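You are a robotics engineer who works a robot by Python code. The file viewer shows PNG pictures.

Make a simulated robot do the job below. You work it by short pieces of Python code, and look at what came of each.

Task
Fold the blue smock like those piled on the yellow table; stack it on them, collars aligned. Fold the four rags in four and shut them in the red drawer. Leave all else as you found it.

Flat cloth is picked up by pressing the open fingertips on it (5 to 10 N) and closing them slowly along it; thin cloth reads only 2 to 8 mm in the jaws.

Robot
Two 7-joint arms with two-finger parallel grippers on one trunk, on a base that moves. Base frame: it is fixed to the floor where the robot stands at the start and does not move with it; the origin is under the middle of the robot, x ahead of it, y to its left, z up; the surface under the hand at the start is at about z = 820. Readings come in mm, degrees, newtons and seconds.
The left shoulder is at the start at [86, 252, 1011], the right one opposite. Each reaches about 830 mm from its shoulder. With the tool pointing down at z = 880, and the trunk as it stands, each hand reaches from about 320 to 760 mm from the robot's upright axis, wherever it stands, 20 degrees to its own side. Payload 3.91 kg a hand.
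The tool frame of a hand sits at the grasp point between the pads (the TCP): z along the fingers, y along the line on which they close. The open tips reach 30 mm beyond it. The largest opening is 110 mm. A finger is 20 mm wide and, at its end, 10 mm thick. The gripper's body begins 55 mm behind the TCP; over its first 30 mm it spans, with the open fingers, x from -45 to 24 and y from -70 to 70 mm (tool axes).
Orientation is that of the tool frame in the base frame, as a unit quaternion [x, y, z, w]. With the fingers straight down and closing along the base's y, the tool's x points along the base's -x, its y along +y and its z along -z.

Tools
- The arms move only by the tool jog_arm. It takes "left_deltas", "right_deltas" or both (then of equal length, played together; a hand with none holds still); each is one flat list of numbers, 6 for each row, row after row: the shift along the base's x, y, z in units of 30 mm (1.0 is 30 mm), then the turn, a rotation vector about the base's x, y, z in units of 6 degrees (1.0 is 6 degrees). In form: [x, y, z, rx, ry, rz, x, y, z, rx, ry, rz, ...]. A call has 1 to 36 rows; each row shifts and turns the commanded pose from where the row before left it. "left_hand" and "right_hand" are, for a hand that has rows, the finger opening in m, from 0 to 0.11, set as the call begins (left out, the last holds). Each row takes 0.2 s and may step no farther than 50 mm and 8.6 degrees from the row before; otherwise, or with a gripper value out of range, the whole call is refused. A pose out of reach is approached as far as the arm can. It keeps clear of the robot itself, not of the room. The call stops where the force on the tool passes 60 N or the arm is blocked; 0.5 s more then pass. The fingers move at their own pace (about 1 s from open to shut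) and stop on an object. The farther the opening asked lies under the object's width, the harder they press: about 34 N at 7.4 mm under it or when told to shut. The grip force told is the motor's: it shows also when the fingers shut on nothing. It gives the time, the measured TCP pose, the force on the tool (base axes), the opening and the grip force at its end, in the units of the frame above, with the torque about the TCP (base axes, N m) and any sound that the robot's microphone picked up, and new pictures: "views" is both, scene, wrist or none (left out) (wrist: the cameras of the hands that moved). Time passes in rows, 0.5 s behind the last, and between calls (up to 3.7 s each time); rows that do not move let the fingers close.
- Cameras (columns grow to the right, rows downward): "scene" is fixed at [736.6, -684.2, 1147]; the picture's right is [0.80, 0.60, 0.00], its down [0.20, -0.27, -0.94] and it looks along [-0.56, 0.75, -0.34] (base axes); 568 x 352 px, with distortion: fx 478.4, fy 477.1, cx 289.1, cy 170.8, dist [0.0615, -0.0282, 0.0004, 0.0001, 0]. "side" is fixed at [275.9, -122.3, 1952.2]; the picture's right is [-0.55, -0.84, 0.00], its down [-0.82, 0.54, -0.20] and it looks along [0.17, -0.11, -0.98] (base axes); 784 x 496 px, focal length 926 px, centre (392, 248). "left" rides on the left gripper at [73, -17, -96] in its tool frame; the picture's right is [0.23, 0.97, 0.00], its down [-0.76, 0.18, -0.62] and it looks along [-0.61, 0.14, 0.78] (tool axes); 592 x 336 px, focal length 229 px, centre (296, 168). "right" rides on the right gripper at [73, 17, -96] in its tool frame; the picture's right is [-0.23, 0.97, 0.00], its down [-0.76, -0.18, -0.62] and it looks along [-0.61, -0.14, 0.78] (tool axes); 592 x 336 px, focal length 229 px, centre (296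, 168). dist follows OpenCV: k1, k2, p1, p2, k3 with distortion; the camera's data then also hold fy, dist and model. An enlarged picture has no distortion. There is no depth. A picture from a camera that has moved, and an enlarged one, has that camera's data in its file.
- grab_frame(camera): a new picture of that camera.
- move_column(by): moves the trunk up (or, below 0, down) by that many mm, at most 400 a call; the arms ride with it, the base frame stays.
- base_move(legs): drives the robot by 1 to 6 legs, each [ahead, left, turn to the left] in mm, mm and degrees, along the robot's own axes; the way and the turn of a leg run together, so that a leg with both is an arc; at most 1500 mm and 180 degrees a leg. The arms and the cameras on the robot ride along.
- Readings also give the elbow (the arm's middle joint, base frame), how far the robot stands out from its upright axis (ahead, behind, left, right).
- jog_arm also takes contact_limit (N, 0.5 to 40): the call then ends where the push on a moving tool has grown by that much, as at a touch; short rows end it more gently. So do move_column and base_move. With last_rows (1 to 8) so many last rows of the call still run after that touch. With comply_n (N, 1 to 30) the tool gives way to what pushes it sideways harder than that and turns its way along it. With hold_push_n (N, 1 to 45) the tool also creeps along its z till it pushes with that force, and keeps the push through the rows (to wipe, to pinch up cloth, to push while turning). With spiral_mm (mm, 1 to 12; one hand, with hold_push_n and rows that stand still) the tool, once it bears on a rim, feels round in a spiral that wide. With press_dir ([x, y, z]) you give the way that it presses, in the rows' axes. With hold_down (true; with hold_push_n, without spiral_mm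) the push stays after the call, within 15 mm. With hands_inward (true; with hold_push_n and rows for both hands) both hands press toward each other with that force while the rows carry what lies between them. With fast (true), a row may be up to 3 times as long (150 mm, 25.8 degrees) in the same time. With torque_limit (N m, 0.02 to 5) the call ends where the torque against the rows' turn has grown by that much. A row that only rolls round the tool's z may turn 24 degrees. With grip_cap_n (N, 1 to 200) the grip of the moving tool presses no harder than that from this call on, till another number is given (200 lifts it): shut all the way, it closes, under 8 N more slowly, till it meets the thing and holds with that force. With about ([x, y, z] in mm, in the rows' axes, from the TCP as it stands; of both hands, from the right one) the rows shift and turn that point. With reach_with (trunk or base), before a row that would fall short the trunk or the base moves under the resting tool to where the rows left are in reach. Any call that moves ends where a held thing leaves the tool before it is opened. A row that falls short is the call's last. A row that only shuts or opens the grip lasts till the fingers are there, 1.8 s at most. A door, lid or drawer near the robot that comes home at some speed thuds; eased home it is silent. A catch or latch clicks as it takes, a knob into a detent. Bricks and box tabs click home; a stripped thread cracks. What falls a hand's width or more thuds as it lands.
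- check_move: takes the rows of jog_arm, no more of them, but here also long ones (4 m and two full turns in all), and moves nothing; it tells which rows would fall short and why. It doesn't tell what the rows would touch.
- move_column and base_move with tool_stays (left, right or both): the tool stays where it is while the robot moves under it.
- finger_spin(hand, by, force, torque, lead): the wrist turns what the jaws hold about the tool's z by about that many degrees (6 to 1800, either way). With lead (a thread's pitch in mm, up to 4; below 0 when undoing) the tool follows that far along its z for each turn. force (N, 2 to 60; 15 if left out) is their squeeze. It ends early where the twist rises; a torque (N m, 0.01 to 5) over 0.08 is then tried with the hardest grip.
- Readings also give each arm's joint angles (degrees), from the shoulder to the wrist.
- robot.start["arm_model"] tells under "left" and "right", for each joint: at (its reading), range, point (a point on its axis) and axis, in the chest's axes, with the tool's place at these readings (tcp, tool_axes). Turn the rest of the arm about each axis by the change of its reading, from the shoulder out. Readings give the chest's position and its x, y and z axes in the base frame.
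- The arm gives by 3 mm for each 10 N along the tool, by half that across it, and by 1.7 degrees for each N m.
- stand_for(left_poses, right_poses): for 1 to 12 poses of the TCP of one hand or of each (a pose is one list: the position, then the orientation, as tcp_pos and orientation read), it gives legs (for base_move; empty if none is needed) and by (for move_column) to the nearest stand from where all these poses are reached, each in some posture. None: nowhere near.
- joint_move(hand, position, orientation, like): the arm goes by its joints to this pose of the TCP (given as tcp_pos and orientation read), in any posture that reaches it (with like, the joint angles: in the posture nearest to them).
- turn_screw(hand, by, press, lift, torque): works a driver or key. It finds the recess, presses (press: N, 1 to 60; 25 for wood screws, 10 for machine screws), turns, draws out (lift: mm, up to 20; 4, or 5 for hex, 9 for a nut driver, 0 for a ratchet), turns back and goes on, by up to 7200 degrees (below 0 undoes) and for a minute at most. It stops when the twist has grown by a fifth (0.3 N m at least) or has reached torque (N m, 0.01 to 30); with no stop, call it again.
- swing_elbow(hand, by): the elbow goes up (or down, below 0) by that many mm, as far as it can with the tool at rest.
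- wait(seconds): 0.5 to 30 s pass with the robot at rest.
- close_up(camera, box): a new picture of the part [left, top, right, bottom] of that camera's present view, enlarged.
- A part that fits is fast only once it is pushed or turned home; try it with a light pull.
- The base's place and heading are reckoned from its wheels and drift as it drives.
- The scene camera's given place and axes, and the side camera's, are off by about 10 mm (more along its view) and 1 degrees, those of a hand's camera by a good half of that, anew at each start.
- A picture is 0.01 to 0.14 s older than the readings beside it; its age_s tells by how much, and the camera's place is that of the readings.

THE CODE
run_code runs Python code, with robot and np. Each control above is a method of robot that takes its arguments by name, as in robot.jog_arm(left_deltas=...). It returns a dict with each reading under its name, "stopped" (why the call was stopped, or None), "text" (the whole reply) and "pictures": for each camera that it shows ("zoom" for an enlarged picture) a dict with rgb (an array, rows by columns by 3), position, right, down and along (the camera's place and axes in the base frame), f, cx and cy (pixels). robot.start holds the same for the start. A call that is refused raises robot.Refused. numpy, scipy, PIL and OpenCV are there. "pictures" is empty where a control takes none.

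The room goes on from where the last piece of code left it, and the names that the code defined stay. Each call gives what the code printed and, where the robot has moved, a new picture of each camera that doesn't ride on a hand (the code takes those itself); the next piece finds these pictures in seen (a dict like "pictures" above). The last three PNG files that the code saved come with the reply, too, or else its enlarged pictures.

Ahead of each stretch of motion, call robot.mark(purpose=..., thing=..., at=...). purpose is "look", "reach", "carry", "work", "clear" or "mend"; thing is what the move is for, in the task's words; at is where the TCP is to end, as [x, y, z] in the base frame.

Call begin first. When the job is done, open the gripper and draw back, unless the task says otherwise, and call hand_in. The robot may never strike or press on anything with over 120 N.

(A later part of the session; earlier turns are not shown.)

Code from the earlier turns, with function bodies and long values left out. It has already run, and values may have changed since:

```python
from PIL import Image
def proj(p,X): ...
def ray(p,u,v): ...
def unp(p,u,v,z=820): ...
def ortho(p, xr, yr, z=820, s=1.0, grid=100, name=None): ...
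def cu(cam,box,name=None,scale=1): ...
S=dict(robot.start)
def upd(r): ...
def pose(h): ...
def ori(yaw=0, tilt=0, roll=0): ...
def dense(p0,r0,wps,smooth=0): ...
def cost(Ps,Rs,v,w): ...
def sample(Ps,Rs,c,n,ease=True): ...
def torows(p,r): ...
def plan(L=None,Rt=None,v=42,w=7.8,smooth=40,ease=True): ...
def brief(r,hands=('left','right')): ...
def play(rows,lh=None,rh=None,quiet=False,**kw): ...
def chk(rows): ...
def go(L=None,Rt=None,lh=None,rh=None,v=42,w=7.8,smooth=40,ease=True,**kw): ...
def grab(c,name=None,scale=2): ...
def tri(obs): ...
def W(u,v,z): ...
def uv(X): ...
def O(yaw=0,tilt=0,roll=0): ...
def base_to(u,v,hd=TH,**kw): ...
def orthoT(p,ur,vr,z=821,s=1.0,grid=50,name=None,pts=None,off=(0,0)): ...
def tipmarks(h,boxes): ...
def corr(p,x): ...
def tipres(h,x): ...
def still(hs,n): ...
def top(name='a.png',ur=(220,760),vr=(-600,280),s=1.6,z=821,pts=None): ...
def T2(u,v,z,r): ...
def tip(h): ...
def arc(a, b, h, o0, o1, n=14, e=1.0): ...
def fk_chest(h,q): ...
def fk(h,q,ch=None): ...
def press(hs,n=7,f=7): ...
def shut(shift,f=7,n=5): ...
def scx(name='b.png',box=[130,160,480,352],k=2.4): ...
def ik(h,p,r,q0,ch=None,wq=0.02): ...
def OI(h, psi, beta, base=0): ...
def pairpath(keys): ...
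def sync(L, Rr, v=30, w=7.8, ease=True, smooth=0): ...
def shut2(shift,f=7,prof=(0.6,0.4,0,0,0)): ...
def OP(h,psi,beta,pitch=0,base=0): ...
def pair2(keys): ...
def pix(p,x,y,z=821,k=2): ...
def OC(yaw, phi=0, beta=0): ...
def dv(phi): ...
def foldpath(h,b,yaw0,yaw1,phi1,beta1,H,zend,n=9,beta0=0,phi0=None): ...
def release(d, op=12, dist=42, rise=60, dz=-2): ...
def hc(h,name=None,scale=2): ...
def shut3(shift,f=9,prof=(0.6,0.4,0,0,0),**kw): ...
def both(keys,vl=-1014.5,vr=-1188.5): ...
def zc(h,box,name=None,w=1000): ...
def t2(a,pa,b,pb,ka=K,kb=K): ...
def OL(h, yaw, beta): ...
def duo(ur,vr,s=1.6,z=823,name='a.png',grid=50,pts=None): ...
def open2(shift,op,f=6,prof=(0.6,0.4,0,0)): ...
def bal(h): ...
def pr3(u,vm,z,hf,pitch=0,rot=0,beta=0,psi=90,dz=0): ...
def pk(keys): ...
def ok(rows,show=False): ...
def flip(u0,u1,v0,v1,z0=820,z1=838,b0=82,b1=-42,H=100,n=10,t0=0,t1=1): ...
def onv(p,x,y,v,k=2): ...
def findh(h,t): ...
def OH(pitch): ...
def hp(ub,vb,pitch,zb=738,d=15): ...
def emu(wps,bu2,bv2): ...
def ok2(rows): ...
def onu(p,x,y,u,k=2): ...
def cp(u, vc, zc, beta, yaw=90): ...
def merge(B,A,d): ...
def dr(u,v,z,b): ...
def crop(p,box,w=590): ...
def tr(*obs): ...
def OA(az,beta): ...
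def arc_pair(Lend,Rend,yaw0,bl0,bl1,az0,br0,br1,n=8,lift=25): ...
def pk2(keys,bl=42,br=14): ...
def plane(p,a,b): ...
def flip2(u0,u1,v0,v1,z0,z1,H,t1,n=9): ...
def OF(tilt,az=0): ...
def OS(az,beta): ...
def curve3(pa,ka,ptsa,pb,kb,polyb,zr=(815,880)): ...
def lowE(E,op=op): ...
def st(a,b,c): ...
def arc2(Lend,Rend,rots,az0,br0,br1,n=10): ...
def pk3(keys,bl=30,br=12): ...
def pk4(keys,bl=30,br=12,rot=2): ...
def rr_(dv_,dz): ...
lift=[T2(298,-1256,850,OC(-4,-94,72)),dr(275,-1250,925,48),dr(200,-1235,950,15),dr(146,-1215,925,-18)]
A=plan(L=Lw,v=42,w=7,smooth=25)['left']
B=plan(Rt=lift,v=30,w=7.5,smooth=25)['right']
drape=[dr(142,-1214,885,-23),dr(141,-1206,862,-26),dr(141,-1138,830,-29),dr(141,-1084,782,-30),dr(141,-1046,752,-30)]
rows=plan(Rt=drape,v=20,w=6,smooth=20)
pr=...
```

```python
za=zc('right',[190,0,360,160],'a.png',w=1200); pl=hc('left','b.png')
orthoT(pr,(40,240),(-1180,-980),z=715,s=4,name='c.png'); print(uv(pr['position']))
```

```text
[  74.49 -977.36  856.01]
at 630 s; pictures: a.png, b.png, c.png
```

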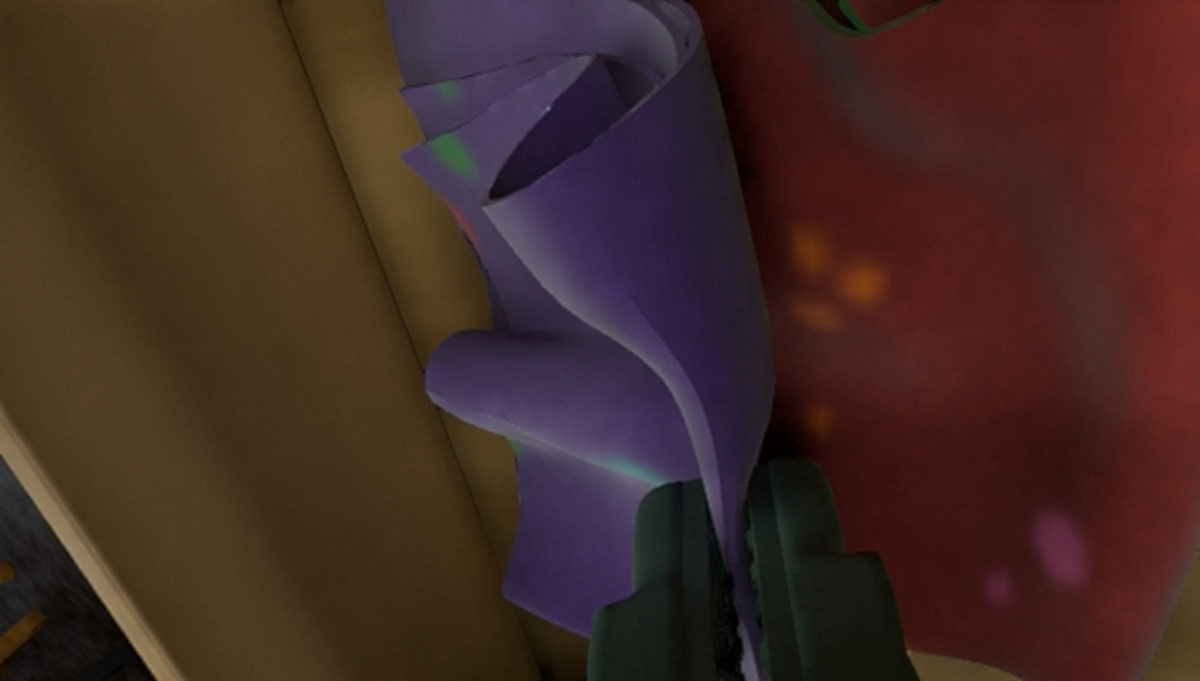

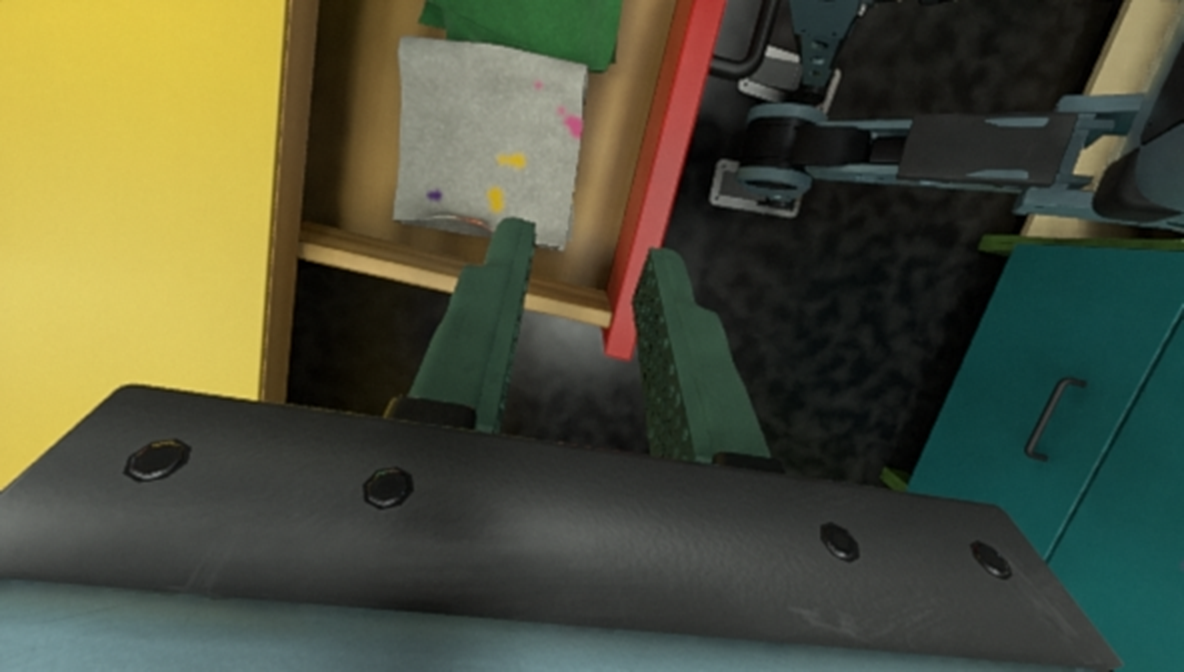

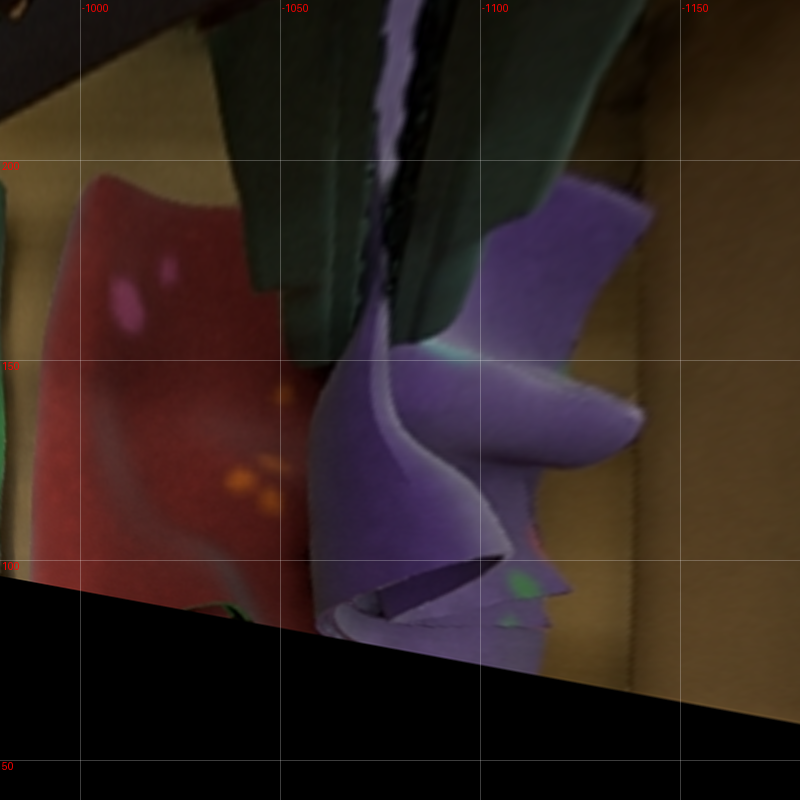

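```python
Rw=[dr(139,-1020,738,-28),dr(137,-1004,730,-27)]
rows=plan(Rt=Rw,v=12,w=4,smooth=10)
if ok(rows):
    r=play(rows); pr=hc('right','a.png'); za=zc('right',[150,0,380,170],'b.png',w=1200); print(tip('right'))
```

```text
stopped: None t 632.1
  right [-18.9, -1000.2, 757.3] F [0.0, 0.0, 0.2] w 3.8 g 34.4 J [132.2, -7.7, -112.5, 90.1, -80.5, 94.0, -85.6] elb [-57.9, -1193.8, 1044.1]
  | right joints allow a turn about the tool's z of: [110.0, -80.0]
[  138.05 -1004.62   730.65]
at 632 s; pictures: scene, side, a.png, b.png
```

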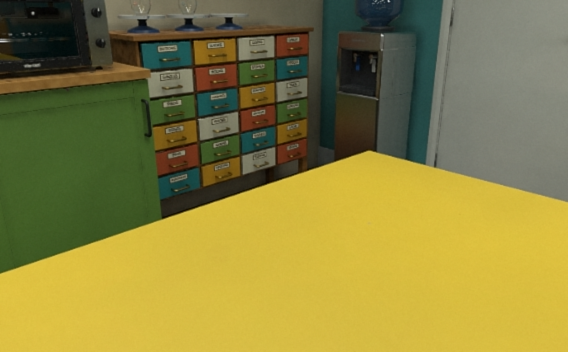

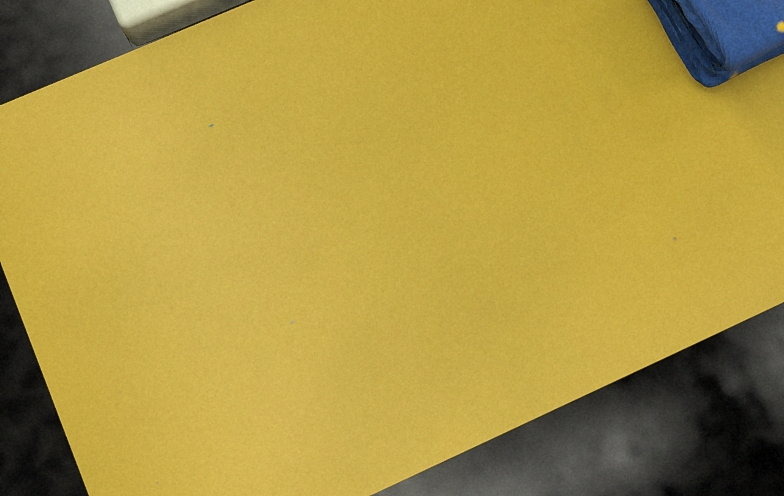

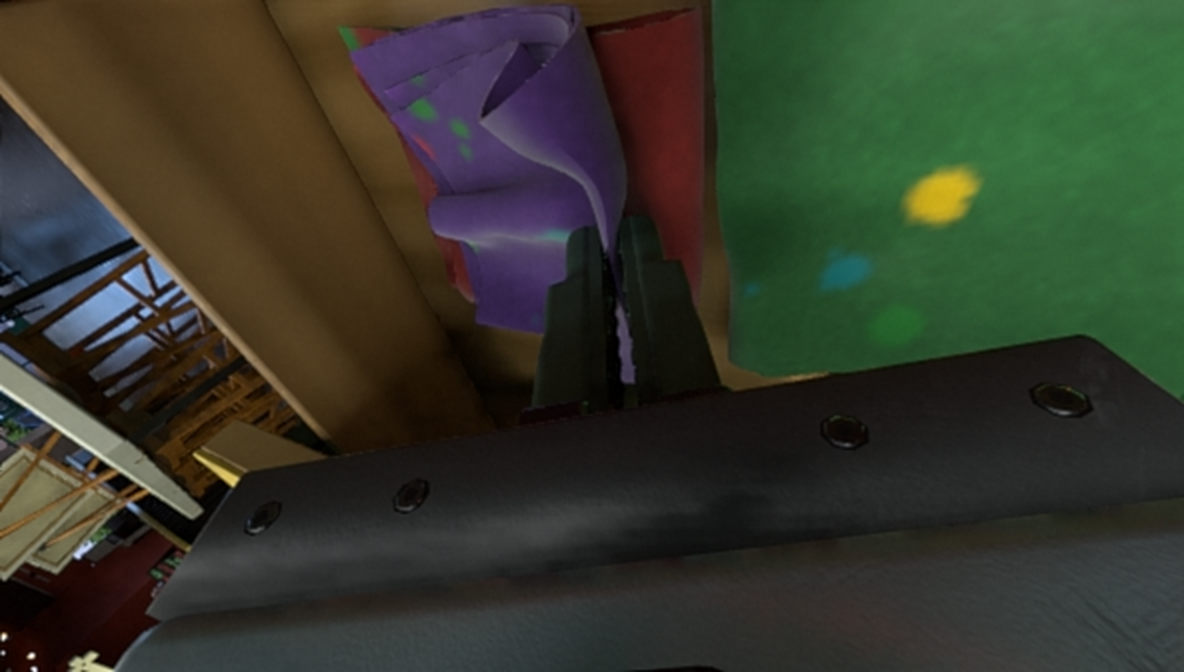

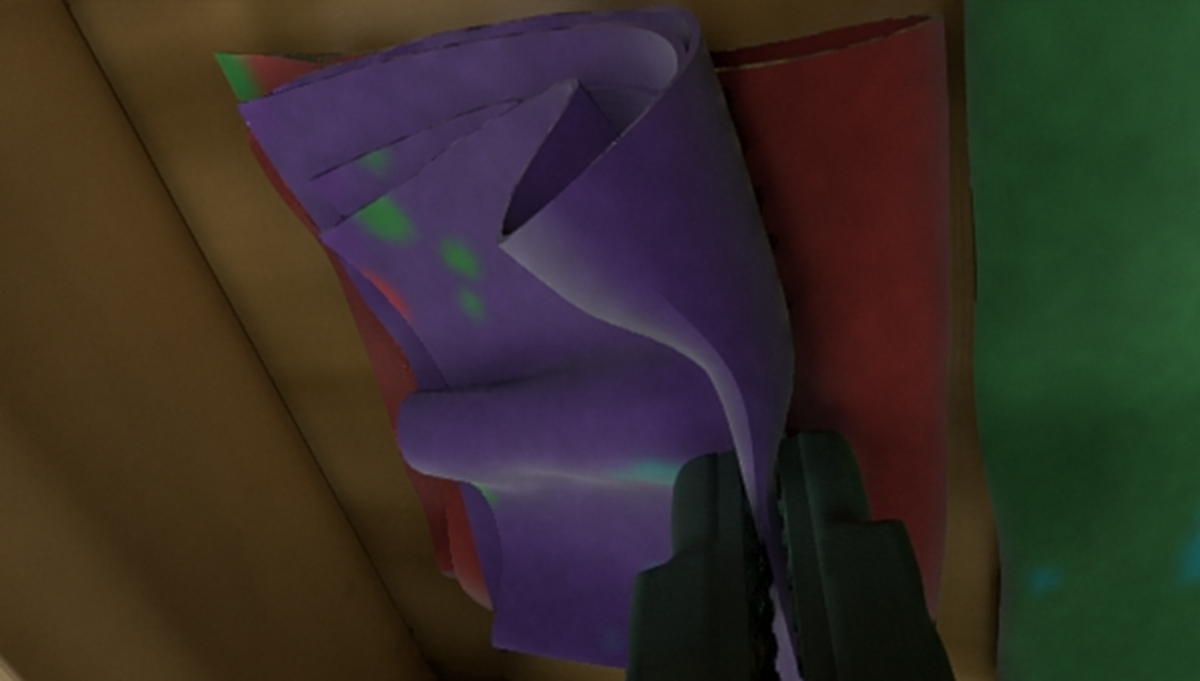

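```python
up=[dr(139,-1000,790,-18),dr(141,-960,860,2),dr(142,-870,880,22),dr(142,-822,866,30)]
down=[dr(142,-820,830,32),dr(142,-866,787,34),dr(142,-924,748,34),dr(142,-958,734,33)]
rows=plan(Rt=up+down,v=30,w=7,smooth=15); print(ok2(rows))
```

```text
OK
at 632 s; pictures: scene, side
```

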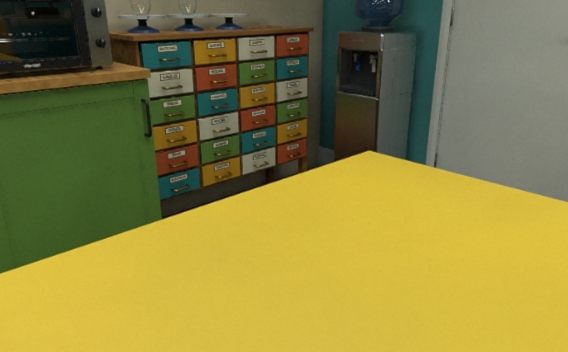

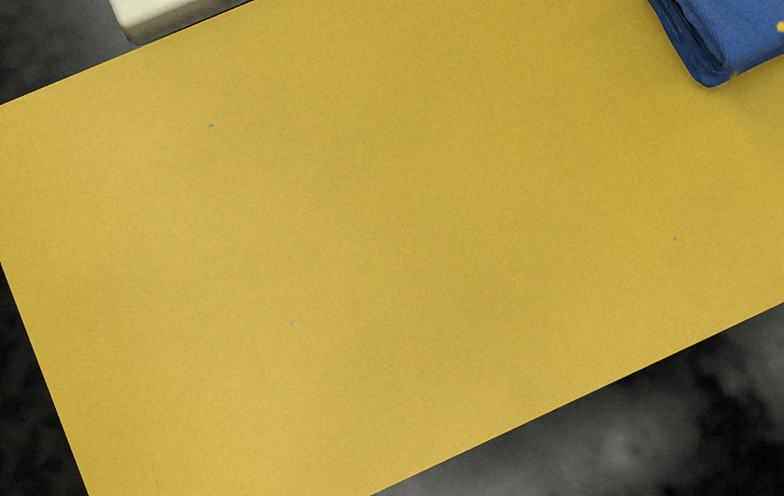

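```python
up=[dr(139,-1022,785,-20),dr(141,-1020,850,-6),dr(142,-920,880,14),dr(142,-822,866,30)]
rows=plan(Rt=up,v=26,w=7,smooth=25)
if ok(rows):
    robot.mark(purpose='mend',thing='purple rag',at=[float(x) for x in dr(142,-958,726,33)[0]])
    r=play(rows); print(tip('right'))
pr=hc('right','a.png'); pl=hc('left','b.png')
```

```text
stopped: None t 635.3
  right [9.3, -849.1, 892.1] F [0.7, 0.8, 0.1] w 3.6 g 34.2 J [131.3, 1.6, -89.2, 95.8, -85.5, 60.6, -85.6] elb [-59.9, -1246.1, 1052.0]
  | right joints allow a turn about the tool's z of: [280.0, -80.0]
[ 141.79 -822.32  866.05]
at 636 s; pictures: scene, side, a.png, b.png
```

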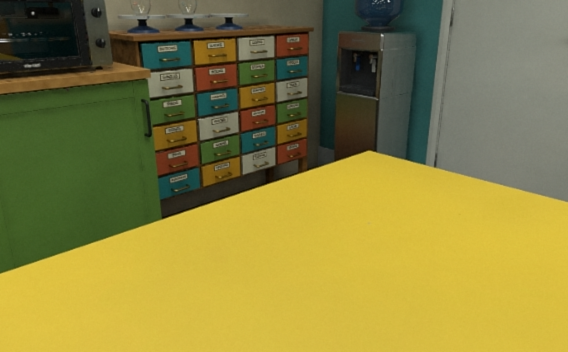

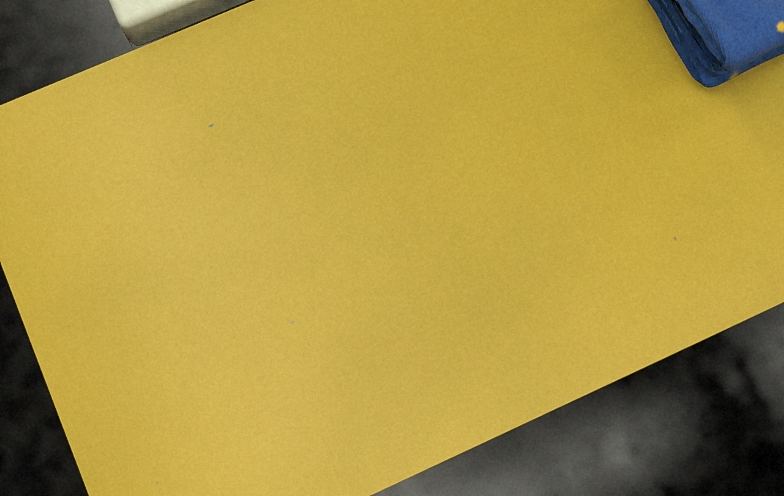

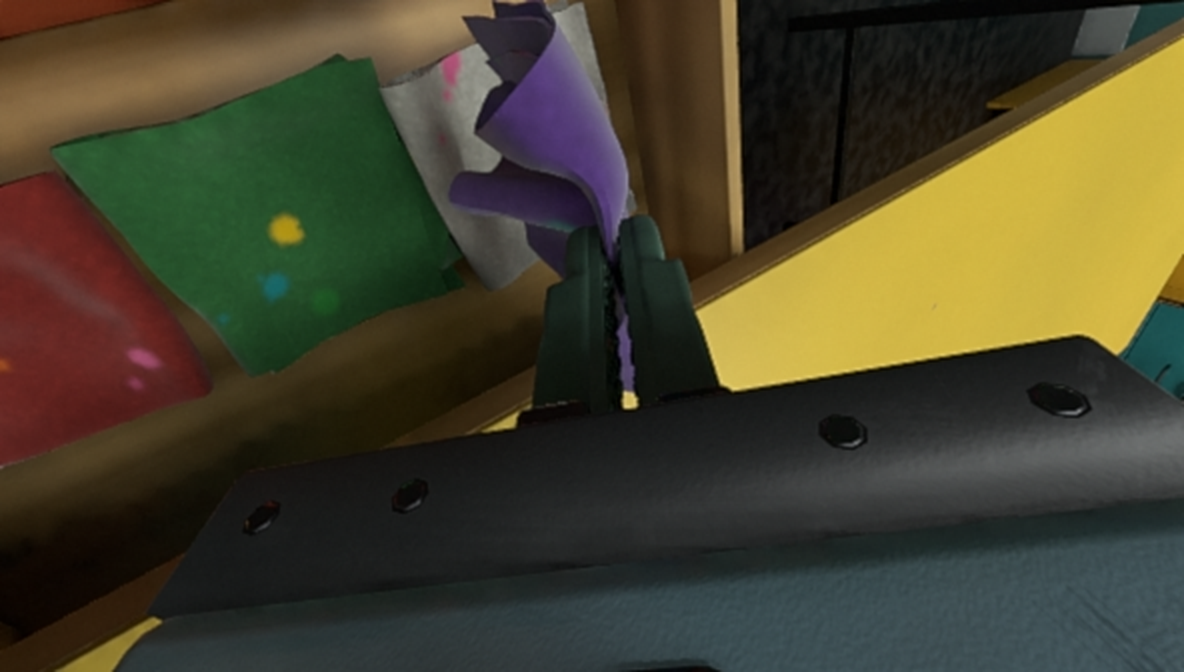

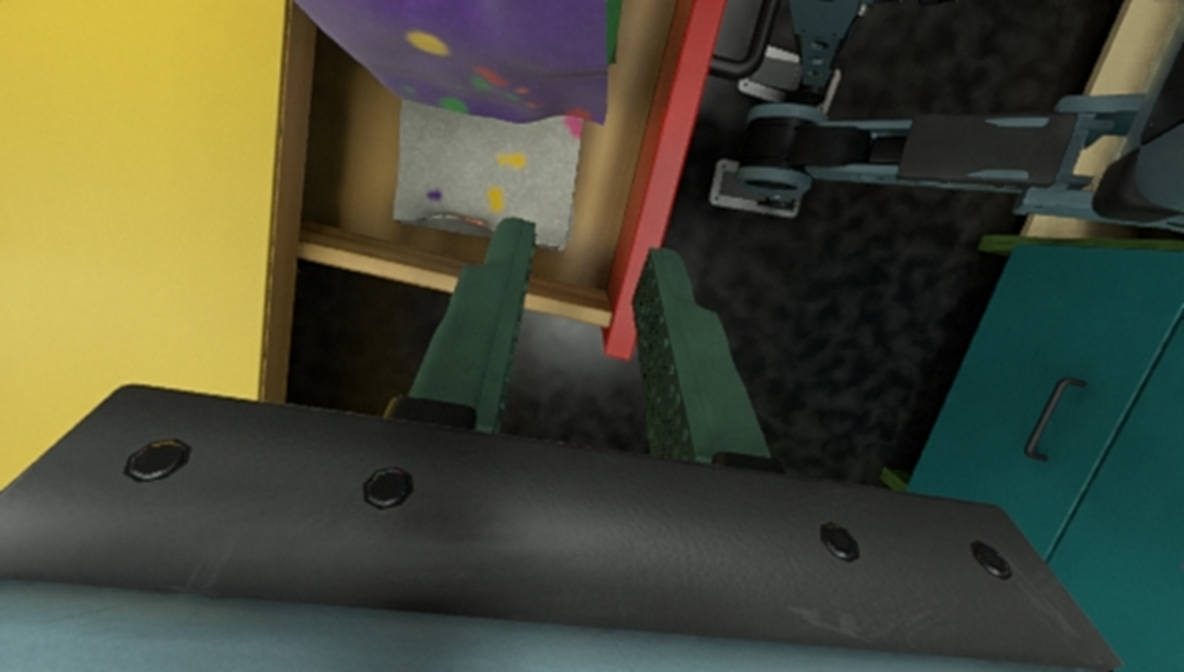

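```python
Rw=[dr(142,-930,885,10),dr(141,-1060,880,-14),dr(140,-1108,850,-26),dr(140,-1106,822,-29),dr(140,-1074,788,-30),dr(139,-1036,752,-29),dr(139,-1012,731,-30)]
rows=plan(Rt=Rw,v=24,w=7,smooth=20); print(len(rows['right']))
if ok(rows):
    robot.mark(purpose='mend',thing='purple rag',at=[float(x) for x in Rw[-1][0]])
    r=play(rows); print(tip('right'))
    pr=hc('right','a.png'); za=zc('right',[150,0,380,170],'b.png',w=1200)
```

```text
19
stopped: None t 640.5
  right [-18.9, -1007.1, 757.1] F [-0.1, 0.1, -0.1] w 3.6 g 33.6 J [131.6, -7.5, -112.6, 89.8, -80.8, 95.9, -85.6] elb [-58.2, -1196.0, 1040.9]
  | right joints allow a turn about the tool's z of: [120.0, -80.0]
[  138.95 -1012.32   730.93]
at 640 s; pictures: scene, side, a.png, b.png
```

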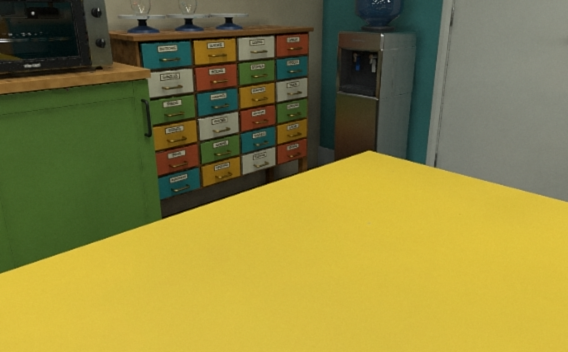

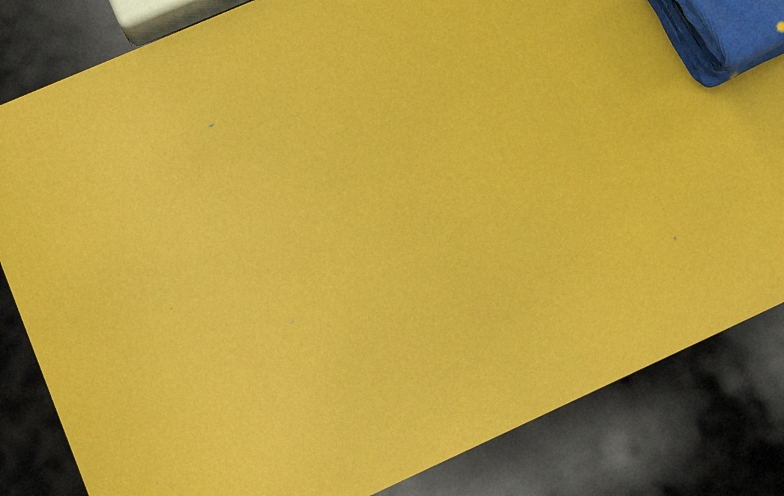

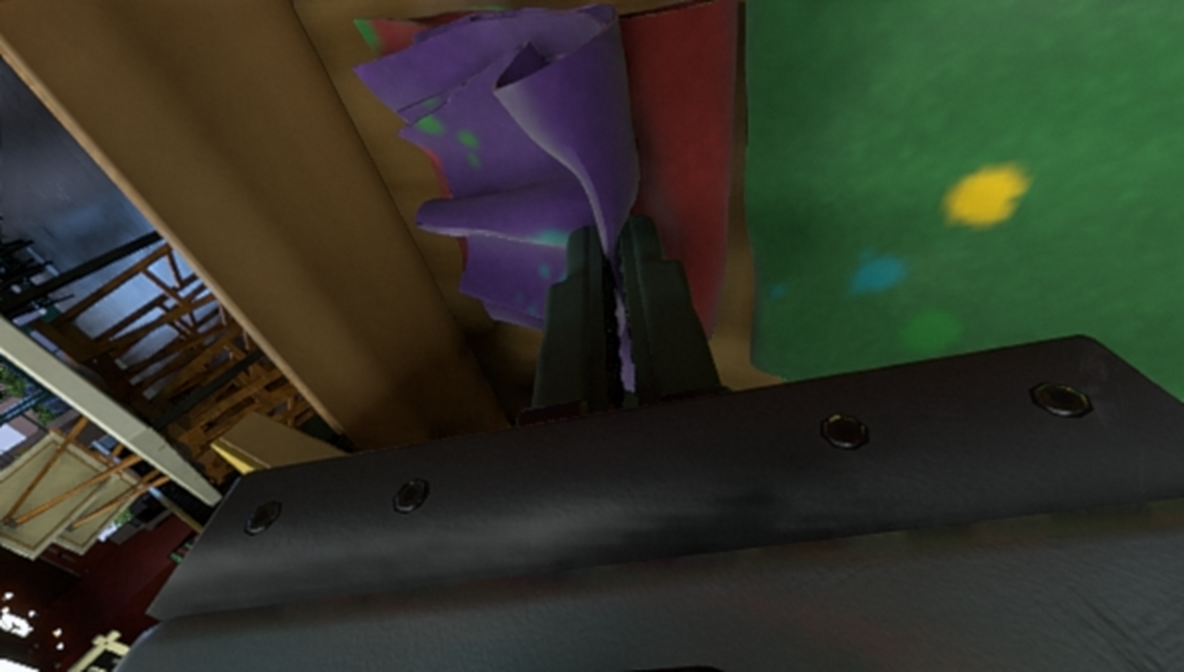

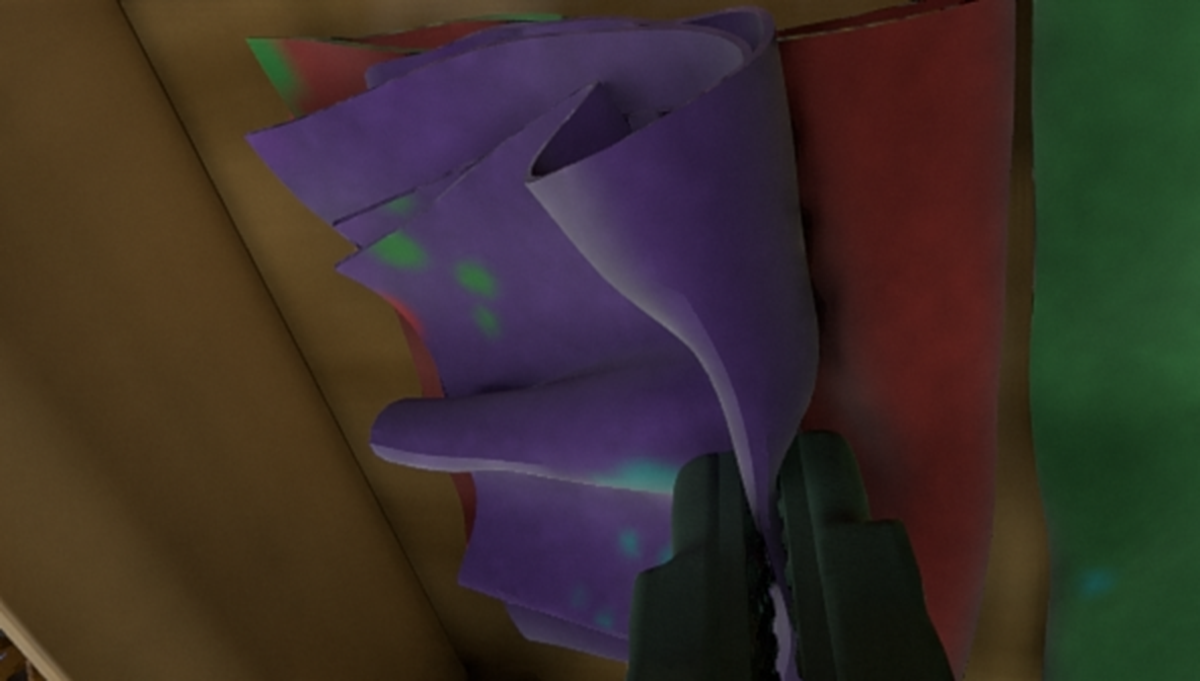

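```python
print(tip('left'),tip('right'))
```

```text
[  69.37 -739.97  916.63] [  138.95 -1012.32   730.93]
at 640 s; pictures: none, as the robot has not moved
```

```python
pl=hc('left','a.png'); pr=hc('right','b.png')
print(S['right_tcp_pos'],S['right_orientation'],S.get('right_contact_force'))
print(uv(pl['position']),uv(pr['position']))
duo((0,260),(-1200,-900),s=2.4,z=725,name='c.png')
```

```text
[-18.9, -1007.1, 757.1] [0.078, 0.965, -0.252, -0.018] [-0.1, 0.1, -0.1]
[  72.25 -750.73 1053.44] [  72.11 -943.67  834.58]
at 640 s; pictures: a.png, b.png, c.png
```

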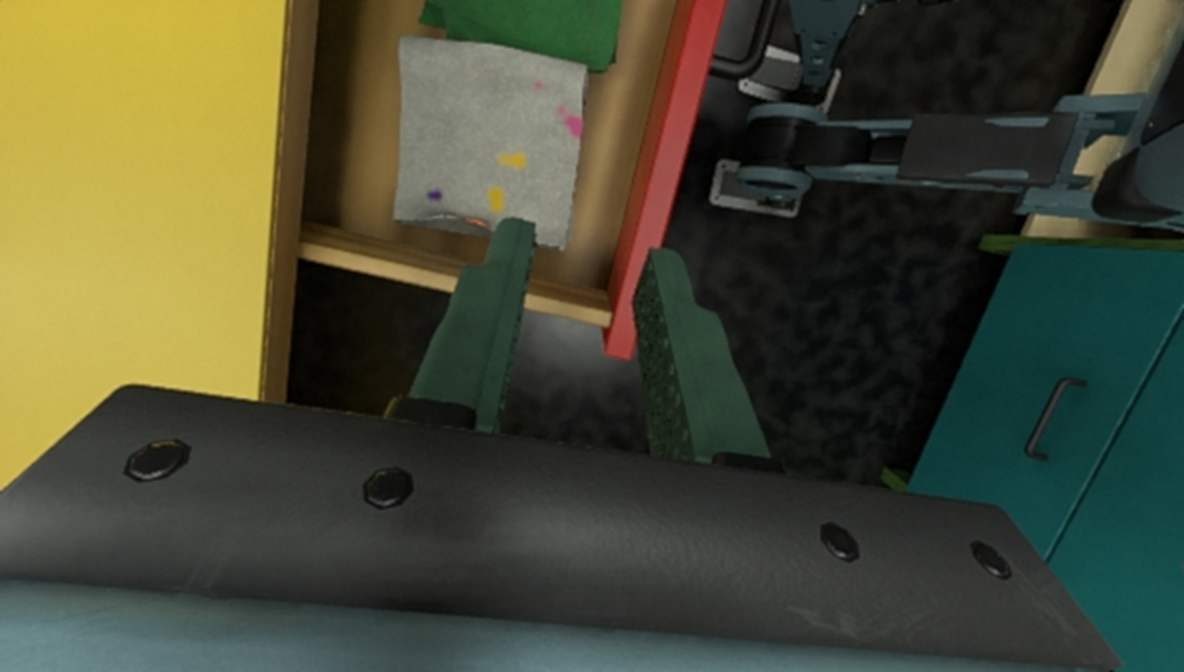

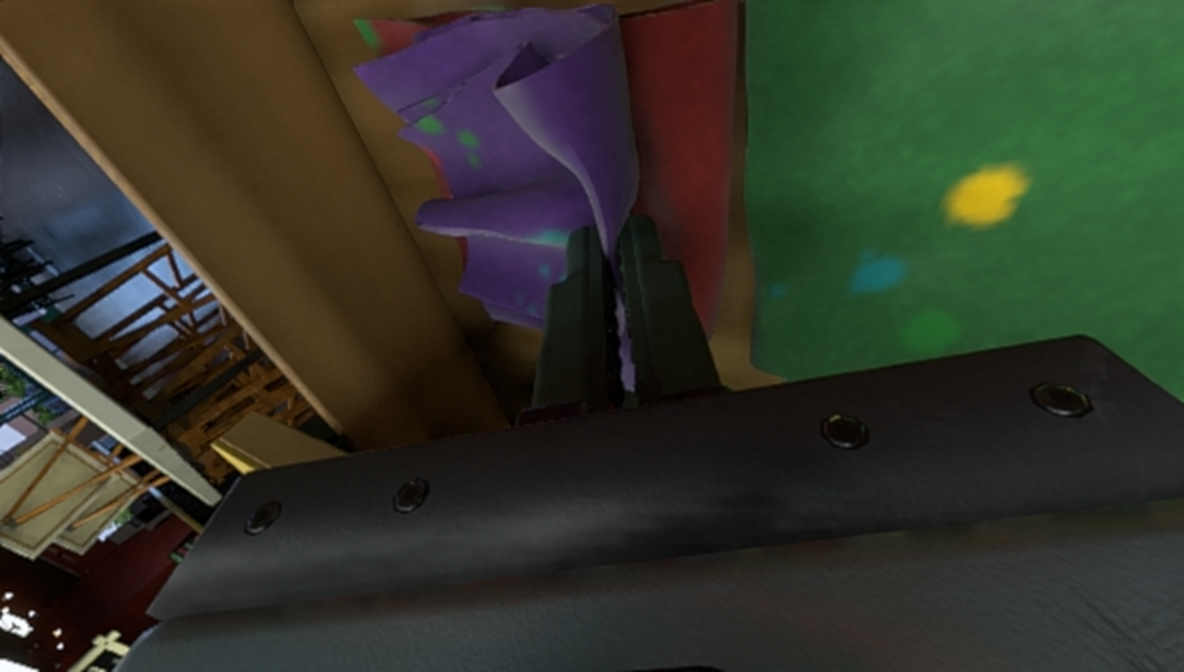

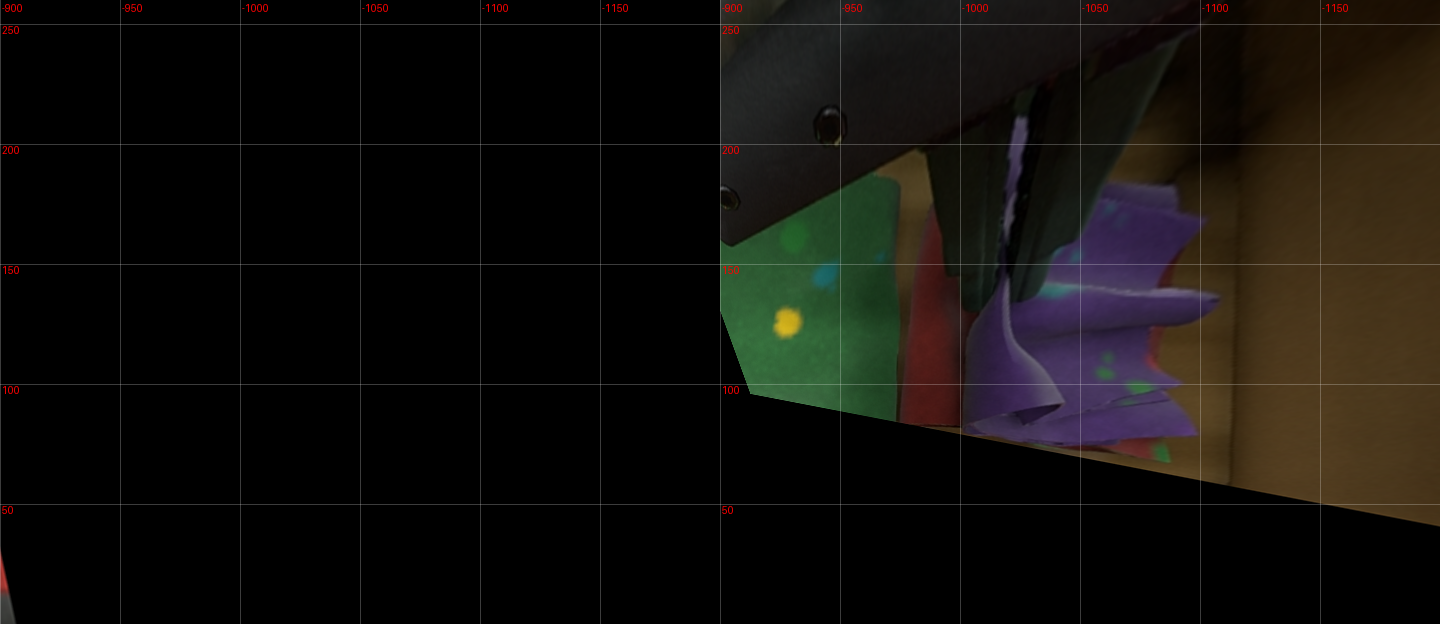

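```python
q=zc('right',[160,0,400,180],'a.png',1200)
z=robot.close_up(camera='scene',box=[0,60,200,352])
im=Image.fromarray(grab('side')['rgb']); im.save('b.png')
im=Image.fromarray(grab('scene')['rgb']); im.resize((1136,704)).save('c.png')
```

```text
at 640 s; pictures: a.png, b.png, c.png
```

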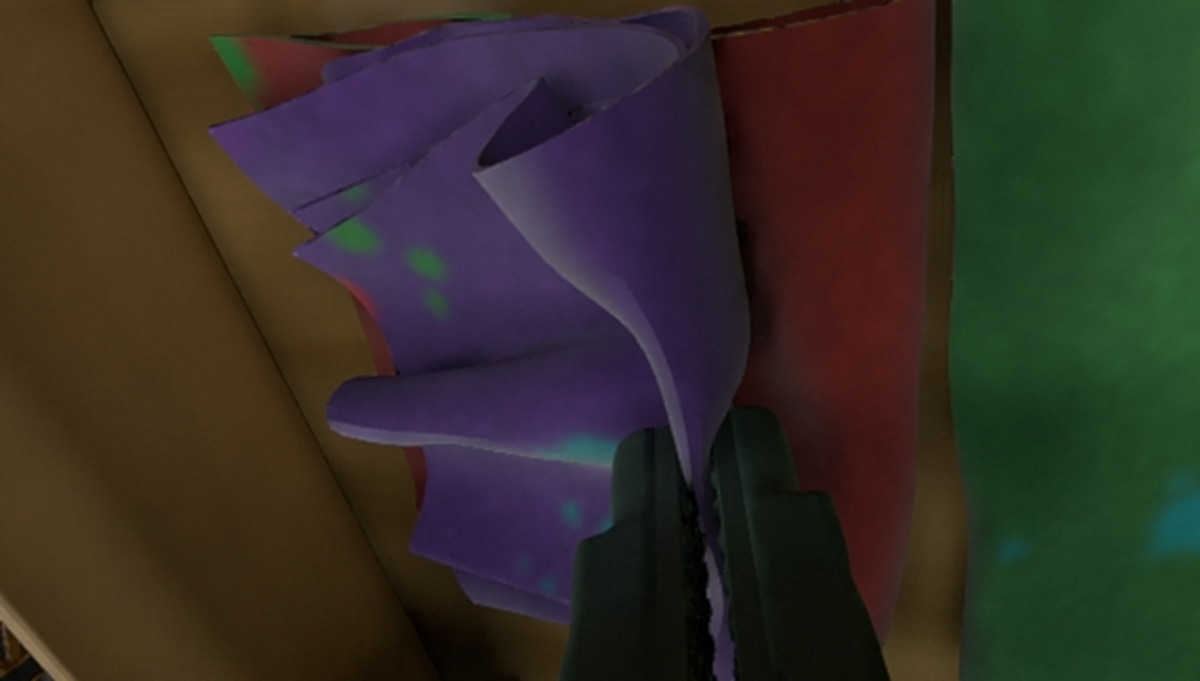

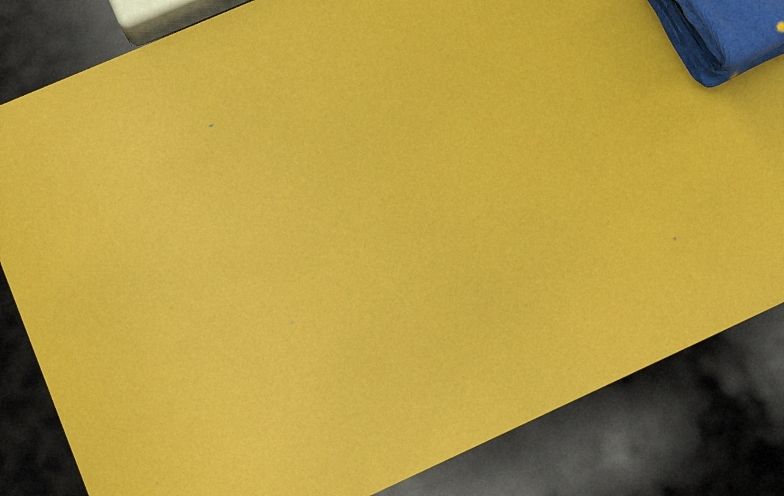

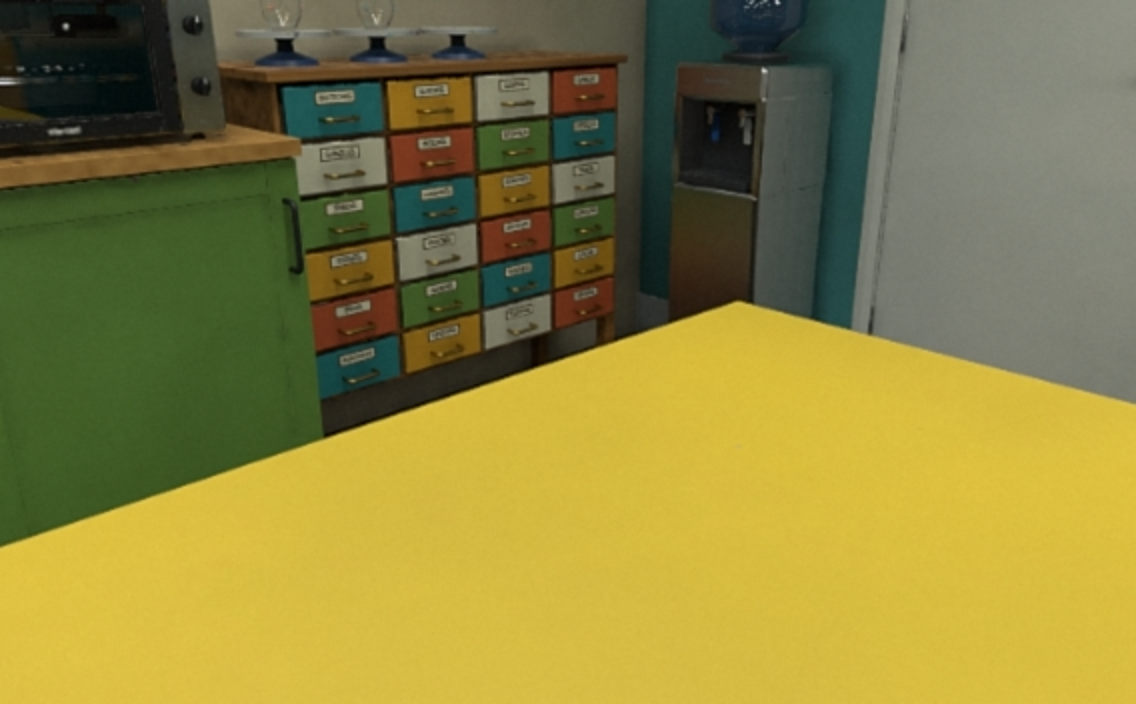

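```python
rows=sync(None,[dr(139,-1004,727,-40),dr(139,-994,724,-48)],v=10,w=5)
print(ok2(rows))
if ok2(rows)=='OK':
    robot.mark(purpose='carry',thing='purple rag',at=[float(x) for x in dr(139,-994,724,-48)[0]])
    r=play(rows,contact_limit=8)
    print(tip('right'))
    pr=hc('right','b.png'); q=zc('right',[160,0,400,180],'a.png',1200)
```

```text
right hand would fall short: row 4, 5 (row 4: the arm would meet the robot's body; short by 8.0 mm and 4.0 degrees; no clear posture reaches the last pose from here; it d
at 640 s; pictures: scene, side
```

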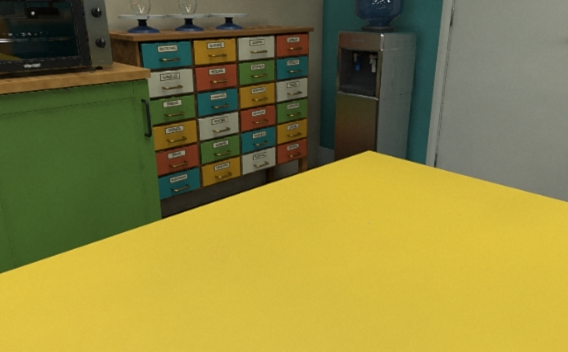

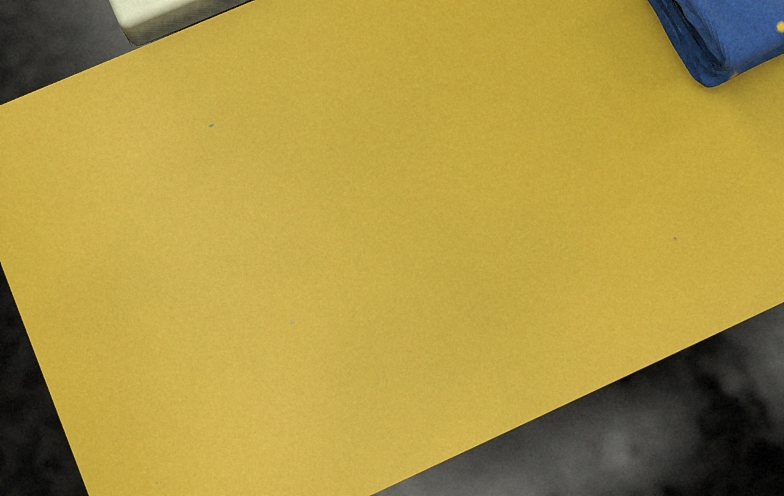

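```python
for v,z,b in [(-1000,724,-42),(-994,724,-40),(-990,724,-38),(-985,724,-36),(-980,724,-35),(-975,724,-33)]:
    rows=sync(None,[dr(139,v,z,b)],v=10,w=5)
    print(v,z,b,ok2(rows))
print({k:S[k] for k in S if 'elbow' in k or 'joint' in k or 'chest' in k})
print(uv(S['right_elbow']) if 'right_elbow' in S else None)
```

```text
-1000 724 -42 OK
-994 724 -40 OK
-990 724 -38 OK
-985 724 -36 OK
-980 724 -35 OK
-975 724 -33 OK
{'left_joint angles': [139.9, 86.1, -82.4, 137.7, -61.6, 81.4, -36.5], 'left_elbow': [-209.9, -398.0, 1032.0], 'right_joint angles': [131.6, -7.5, -112.6, 89.8, -80.8, 95.9, -85.6], 'right_elbow': [-58.2, -1196.0, 1040.9], 'chest position': [-366.7, -962.5, 1025.8], 'chest axes': [[0.8092, -0.1295, -0.5731], [0.158, 0.9874, 0.0], [0.5659, -0.0905, 0.8195]], "right joints allow a turn about the tool's z of": [120.0, -80.0], "left joints allow a turn about the tool's z of": [130.0, -210.0]}
[  129.61 -1190.38  1040.9 ]
at 640 s; pictures: scene, side
```

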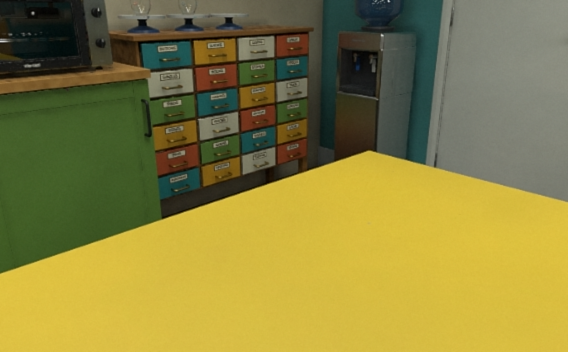

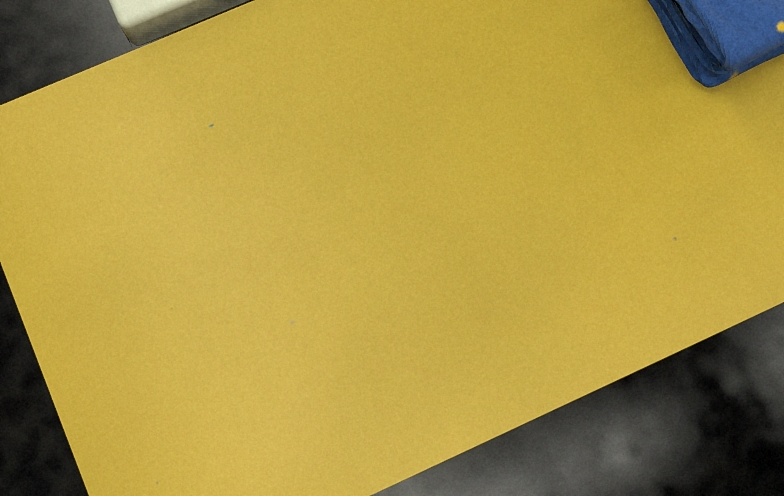

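```python
rows=sync(None,[dr(139,-994,725,-40)],v=7,w=4)
print(ok2(rows))
if ok2(rows)=='OK':
    robot.mark(purpose='carry',thing='purple rag',at=[float(x) for x in dr(139,-994,725,-40)[0]])
    r=play(rows,contact_limit=8)
    print(tip('right'))
    pr=hc('right','b.png'); q=zc('right',[160,0,400,180],'a.png',1200)
```

```text
OK
stopped: None t 642.4
  right [-15.8, -983.8, 747.6] F [-0.8, -0.4, -0.3] w 3.6 g 34.3 J [121.5, -15.5, -108.7, 76.0, -88.0, 112.2, -88.5] elb [-63.9, -1148.1, 987.0]
  | right joints allow a turn about the tool's z of: [10.0, -80.0]
[ 138.47 -993.58  724.74]
at 643 s; pictures: scene, side, b.png, a.png
```

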